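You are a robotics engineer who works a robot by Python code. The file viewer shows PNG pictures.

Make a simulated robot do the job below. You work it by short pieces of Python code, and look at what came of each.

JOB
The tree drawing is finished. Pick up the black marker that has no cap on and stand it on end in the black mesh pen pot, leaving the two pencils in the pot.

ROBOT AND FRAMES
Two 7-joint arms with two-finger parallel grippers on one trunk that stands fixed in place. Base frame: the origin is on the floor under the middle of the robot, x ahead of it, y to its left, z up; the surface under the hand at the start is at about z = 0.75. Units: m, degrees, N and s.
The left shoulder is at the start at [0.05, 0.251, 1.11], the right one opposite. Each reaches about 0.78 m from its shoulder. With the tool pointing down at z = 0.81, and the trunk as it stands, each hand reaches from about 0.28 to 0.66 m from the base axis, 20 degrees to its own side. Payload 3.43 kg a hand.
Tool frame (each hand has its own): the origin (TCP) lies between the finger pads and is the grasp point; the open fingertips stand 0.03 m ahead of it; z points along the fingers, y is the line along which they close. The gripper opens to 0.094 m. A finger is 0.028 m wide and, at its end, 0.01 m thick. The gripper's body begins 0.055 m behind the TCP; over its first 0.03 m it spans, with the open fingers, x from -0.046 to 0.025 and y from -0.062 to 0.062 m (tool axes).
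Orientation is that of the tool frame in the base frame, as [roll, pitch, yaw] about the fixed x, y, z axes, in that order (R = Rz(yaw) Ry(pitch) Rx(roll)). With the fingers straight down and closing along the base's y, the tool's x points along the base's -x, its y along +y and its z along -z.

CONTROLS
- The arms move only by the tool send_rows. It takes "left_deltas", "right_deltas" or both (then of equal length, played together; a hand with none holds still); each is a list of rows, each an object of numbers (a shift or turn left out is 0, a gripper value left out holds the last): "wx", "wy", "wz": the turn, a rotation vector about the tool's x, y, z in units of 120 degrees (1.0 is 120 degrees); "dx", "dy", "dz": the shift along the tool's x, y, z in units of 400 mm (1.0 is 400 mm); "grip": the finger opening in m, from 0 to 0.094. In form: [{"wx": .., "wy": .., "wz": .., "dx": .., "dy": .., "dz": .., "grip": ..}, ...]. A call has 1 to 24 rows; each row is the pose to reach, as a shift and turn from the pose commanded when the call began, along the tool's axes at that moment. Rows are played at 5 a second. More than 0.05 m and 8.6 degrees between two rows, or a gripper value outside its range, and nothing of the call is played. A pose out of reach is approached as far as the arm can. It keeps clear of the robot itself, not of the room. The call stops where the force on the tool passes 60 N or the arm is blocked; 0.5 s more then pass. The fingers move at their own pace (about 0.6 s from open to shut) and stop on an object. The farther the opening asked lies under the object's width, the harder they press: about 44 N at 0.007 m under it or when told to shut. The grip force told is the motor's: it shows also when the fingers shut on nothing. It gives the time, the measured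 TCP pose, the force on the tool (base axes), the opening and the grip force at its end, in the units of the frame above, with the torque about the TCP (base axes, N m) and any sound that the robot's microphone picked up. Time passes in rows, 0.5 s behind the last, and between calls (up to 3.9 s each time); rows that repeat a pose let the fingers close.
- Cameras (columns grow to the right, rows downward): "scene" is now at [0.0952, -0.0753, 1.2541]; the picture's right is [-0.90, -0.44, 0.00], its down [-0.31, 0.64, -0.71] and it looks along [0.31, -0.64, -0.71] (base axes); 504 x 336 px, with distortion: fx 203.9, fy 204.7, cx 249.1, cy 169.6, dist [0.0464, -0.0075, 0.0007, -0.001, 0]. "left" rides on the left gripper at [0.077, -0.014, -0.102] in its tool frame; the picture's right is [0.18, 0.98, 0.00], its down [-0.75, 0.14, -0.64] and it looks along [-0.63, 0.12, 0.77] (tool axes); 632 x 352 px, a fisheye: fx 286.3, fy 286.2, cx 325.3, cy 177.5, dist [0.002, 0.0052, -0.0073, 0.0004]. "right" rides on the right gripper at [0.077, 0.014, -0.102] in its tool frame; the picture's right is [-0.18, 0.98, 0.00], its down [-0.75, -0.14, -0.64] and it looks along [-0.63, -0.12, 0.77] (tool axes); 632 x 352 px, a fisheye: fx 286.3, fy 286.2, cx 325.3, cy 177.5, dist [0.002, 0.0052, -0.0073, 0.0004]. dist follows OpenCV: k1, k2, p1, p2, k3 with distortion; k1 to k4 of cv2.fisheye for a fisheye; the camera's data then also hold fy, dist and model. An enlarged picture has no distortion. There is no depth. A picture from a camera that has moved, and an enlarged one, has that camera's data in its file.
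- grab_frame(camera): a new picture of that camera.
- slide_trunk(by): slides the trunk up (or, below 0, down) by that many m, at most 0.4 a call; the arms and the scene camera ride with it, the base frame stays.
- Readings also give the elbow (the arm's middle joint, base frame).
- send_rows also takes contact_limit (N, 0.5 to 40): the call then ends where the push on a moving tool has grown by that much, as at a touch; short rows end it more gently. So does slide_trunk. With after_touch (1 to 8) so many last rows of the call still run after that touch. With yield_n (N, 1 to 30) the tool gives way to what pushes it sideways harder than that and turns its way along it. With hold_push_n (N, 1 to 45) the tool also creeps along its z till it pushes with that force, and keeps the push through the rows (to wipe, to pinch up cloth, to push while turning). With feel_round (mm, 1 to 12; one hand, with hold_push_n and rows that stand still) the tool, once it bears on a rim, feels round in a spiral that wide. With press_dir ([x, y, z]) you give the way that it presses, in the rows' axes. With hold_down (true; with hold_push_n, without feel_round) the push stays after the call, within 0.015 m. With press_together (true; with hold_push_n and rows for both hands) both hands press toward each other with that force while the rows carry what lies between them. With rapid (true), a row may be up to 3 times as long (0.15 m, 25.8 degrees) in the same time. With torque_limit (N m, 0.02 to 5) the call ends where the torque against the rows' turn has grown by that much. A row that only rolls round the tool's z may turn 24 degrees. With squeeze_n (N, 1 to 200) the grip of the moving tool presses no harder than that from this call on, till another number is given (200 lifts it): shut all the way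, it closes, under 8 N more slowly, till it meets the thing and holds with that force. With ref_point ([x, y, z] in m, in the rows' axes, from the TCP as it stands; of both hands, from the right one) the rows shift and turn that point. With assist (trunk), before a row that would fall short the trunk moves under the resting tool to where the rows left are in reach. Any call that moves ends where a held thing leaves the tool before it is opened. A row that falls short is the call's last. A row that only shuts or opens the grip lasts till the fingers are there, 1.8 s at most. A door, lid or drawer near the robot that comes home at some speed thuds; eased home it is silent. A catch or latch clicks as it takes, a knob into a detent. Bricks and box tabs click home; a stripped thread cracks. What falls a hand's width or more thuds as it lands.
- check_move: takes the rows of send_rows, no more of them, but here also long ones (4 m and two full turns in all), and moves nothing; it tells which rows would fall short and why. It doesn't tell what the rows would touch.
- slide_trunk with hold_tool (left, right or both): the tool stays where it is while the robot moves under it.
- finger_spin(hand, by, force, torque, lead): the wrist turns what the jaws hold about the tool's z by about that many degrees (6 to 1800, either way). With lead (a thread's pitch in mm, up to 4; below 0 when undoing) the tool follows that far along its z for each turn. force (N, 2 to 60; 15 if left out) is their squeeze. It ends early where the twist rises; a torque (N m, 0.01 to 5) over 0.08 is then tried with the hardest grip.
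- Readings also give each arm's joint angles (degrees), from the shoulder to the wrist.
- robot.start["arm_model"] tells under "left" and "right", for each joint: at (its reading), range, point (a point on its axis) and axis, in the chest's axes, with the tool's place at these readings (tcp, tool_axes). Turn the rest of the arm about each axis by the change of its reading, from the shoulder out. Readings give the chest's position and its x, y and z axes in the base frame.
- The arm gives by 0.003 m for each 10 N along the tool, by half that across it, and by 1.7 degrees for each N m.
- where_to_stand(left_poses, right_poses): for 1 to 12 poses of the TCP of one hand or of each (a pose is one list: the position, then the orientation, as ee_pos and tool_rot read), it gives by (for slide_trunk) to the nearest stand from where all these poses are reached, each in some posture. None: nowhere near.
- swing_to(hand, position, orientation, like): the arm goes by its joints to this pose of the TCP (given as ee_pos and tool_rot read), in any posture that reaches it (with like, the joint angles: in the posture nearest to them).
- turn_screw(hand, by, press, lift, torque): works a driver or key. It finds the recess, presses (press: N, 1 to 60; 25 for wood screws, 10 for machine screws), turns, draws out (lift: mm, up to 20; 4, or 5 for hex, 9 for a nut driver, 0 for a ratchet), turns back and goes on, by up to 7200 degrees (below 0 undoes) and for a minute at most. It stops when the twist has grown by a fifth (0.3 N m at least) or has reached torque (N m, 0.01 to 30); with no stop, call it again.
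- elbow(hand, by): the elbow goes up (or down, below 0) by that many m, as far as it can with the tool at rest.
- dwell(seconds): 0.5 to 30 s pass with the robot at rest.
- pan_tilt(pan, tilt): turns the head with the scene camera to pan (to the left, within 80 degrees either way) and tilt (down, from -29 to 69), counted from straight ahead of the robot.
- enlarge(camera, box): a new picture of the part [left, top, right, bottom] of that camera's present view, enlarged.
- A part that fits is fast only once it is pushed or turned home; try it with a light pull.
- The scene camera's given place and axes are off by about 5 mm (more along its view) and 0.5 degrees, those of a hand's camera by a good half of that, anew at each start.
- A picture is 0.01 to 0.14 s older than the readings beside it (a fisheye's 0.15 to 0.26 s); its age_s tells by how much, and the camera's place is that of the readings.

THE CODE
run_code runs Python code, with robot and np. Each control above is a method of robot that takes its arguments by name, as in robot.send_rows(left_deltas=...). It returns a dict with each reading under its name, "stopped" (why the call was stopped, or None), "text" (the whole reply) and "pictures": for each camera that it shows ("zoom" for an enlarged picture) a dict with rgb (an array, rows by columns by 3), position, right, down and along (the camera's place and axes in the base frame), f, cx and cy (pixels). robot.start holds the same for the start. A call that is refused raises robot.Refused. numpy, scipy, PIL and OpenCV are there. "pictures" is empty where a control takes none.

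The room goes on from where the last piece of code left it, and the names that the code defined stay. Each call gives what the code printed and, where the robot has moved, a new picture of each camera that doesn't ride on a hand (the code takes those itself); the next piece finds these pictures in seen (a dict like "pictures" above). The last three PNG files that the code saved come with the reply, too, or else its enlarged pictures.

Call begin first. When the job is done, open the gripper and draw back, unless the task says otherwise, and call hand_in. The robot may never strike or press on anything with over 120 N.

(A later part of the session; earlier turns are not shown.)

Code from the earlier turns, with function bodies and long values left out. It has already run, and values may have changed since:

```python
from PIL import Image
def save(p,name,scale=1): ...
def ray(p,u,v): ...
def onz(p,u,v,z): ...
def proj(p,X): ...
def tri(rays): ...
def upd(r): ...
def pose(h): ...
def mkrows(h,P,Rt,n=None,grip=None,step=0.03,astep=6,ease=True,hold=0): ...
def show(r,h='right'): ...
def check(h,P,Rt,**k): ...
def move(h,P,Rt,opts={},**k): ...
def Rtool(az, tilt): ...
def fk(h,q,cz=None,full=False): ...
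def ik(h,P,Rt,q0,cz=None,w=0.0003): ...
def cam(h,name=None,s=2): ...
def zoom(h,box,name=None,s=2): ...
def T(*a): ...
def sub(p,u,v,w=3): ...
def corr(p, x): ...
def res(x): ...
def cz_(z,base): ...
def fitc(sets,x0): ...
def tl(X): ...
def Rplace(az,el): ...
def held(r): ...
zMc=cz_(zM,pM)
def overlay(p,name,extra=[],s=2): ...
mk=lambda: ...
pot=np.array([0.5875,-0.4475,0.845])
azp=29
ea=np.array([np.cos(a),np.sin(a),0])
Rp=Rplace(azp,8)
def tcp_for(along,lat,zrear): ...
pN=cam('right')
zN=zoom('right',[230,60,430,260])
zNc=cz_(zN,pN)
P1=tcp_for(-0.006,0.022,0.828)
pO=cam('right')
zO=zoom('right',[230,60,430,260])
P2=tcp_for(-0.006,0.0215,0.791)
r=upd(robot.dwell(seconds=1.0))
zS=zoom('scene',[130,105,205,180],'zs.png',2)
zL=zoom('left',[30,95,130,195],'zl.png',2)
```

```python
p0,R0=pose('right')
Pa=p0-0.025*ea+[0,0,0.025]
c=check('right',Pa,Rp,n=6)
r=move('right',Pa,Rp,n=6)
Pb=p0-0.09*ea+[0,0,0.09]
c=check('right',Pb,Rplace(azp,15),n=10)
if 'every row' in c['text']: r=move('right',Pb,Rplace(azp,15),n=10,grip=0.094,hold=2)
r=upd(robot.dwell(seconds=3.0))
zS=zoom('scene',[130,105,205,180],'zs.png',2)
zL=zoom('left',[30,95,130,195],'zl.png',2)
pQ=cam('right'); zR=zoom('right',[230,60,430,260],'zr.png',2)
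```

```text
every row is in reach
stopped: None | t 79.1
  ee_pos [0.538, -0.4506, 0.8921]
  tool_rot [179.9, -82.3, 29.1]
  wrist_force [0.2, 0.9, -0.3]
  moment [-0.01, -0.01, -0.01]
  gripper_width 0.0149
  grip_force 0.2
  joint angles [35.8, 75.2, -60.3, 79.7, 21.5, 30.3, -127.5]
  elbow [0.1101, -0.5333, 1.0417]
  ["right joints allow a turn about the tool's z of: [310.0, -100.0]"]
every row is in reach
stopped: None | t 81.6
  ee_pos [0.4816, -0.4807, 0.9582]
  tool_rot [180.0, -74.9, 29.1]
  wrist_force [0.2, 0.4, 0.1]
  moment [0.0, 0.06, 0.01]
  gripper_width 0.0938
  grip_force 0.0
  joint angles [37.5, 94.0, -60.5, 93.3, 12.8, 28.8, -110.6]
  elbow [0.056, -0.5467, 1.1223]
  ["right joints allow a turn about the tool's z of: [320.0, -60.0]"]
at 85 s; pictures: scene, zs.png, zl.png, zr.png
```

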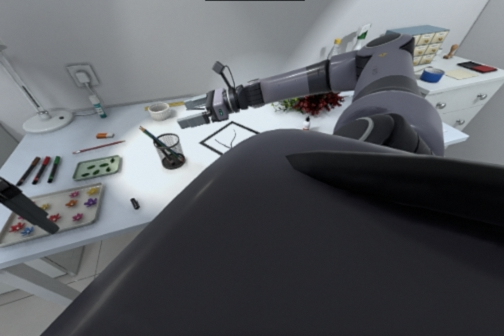

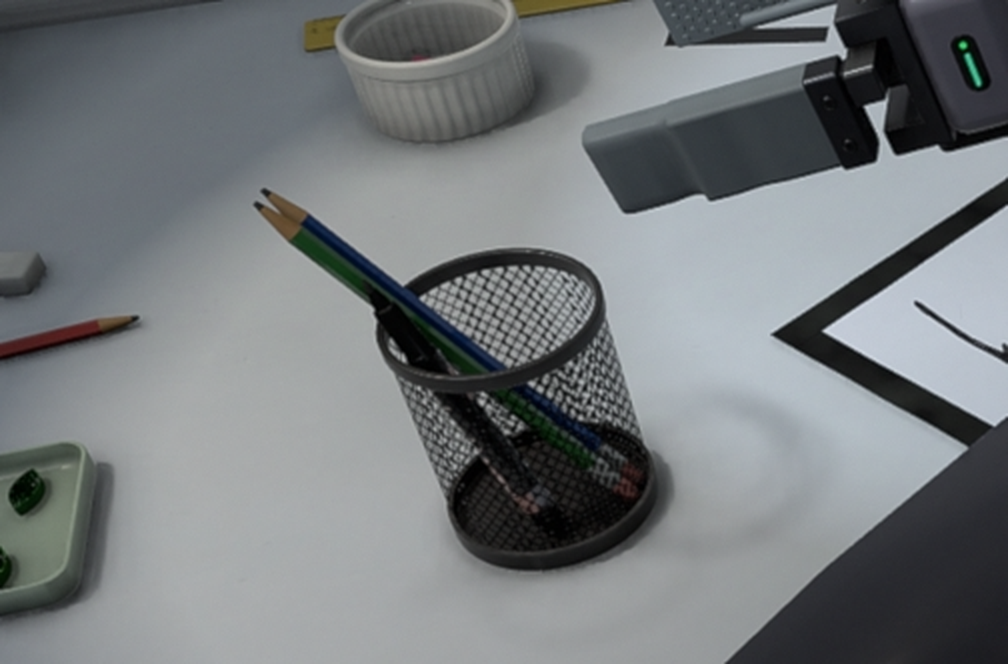

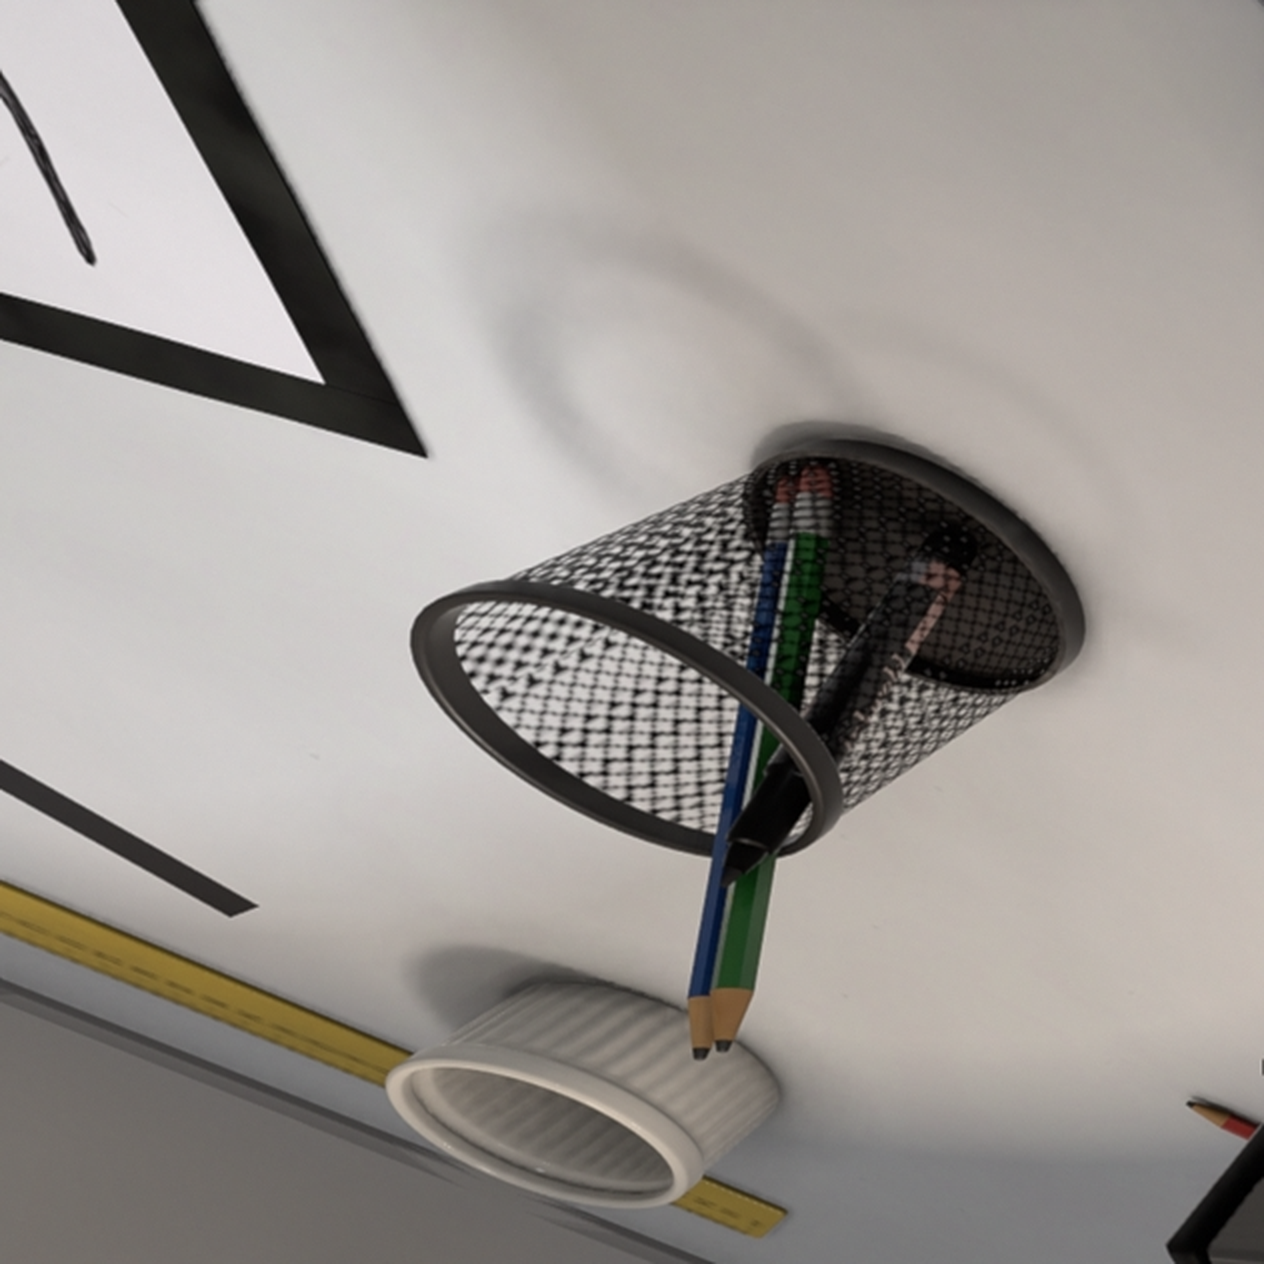

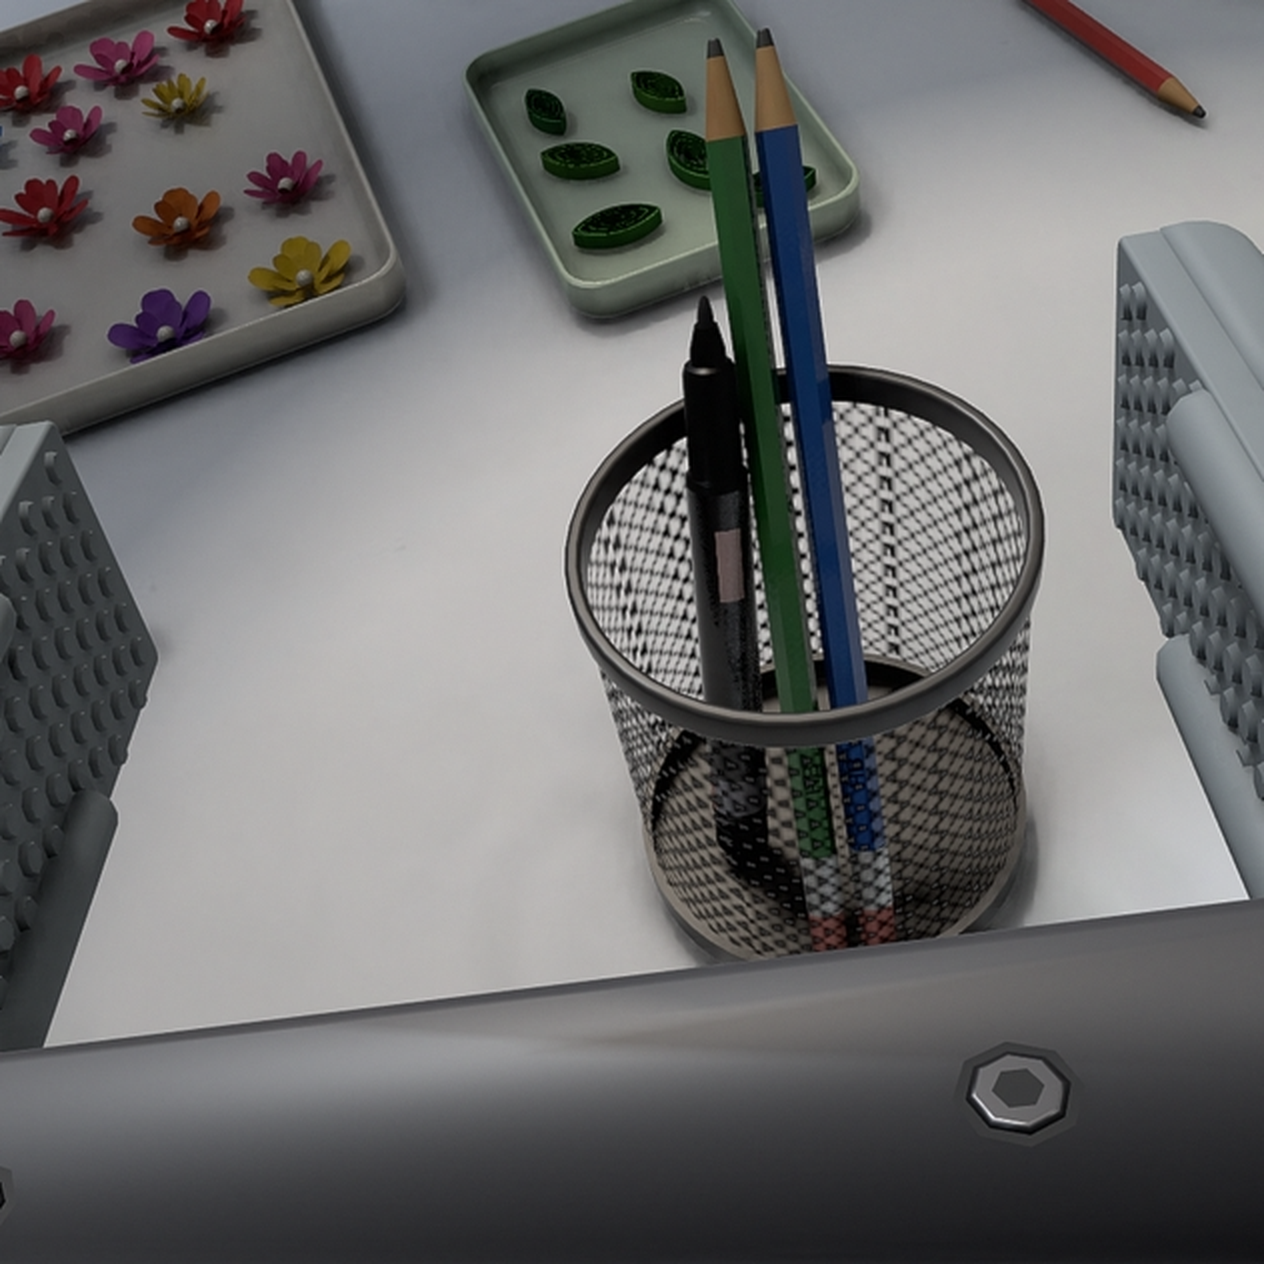

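```python
zRc=cz_(zR,pQ)
nib=T((zRc,703,297,2),(zL,726,886,2)); rear=T((zRc,743,845,2),(zL,955,537,2)); print(nib,rear)
d=nib[0]-rear[0]; print('len',np.linalg.norm(d),'lean',np.degrees(np.arccos(d[2]/np.linalg.norm(d))))
s1=robot.grab_frame(camera='scene')['pictures']['scene']; s0=robot.start['pictures']['scene']
Image.fromarray(np.vstack([s0['rgb'][:260],s1['rgb'][:260]]).astype('uint8')).resize((1260,1300),Image.LANCZOS).save('cmp.png')
```

```text
(array([ 0.616 , -0.4193,  0.8694]), array([0., 0.])) (array([ 0.5748, -0.4314,  0.7545]), array([0.0003, 0.0003]))
len 0.12267114950008871 lean 20.49186753848713
at 85 s; pictures: cmp.png
```

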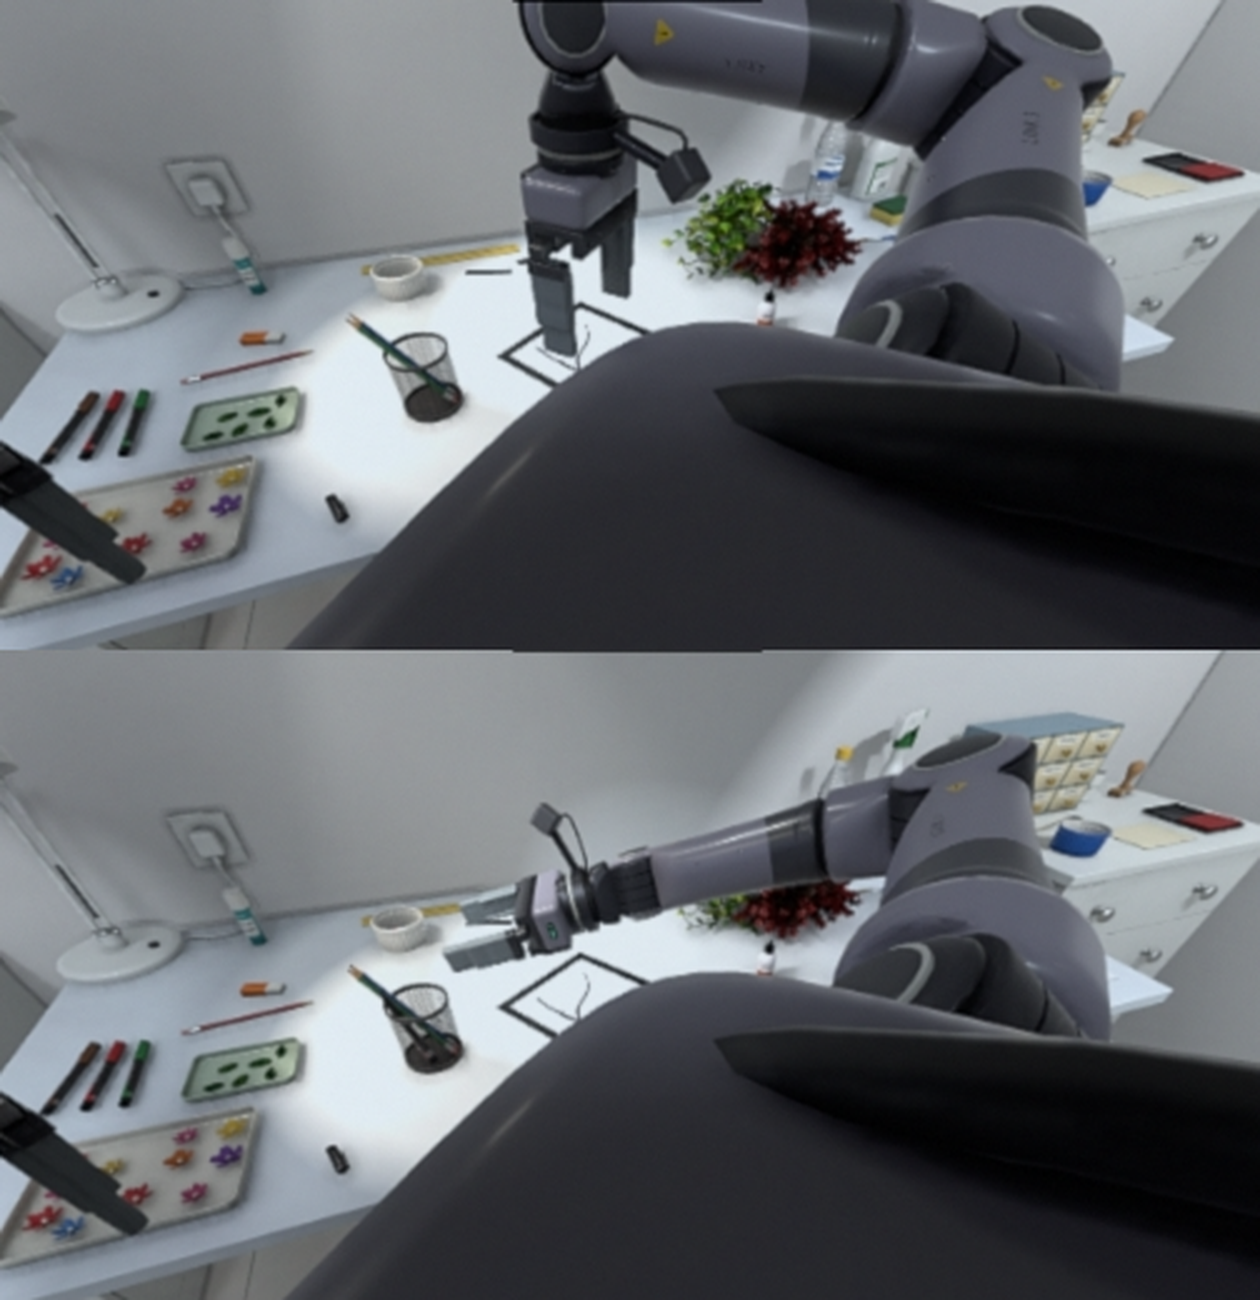

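Request:
hand_in()

```text
Handed in.
```

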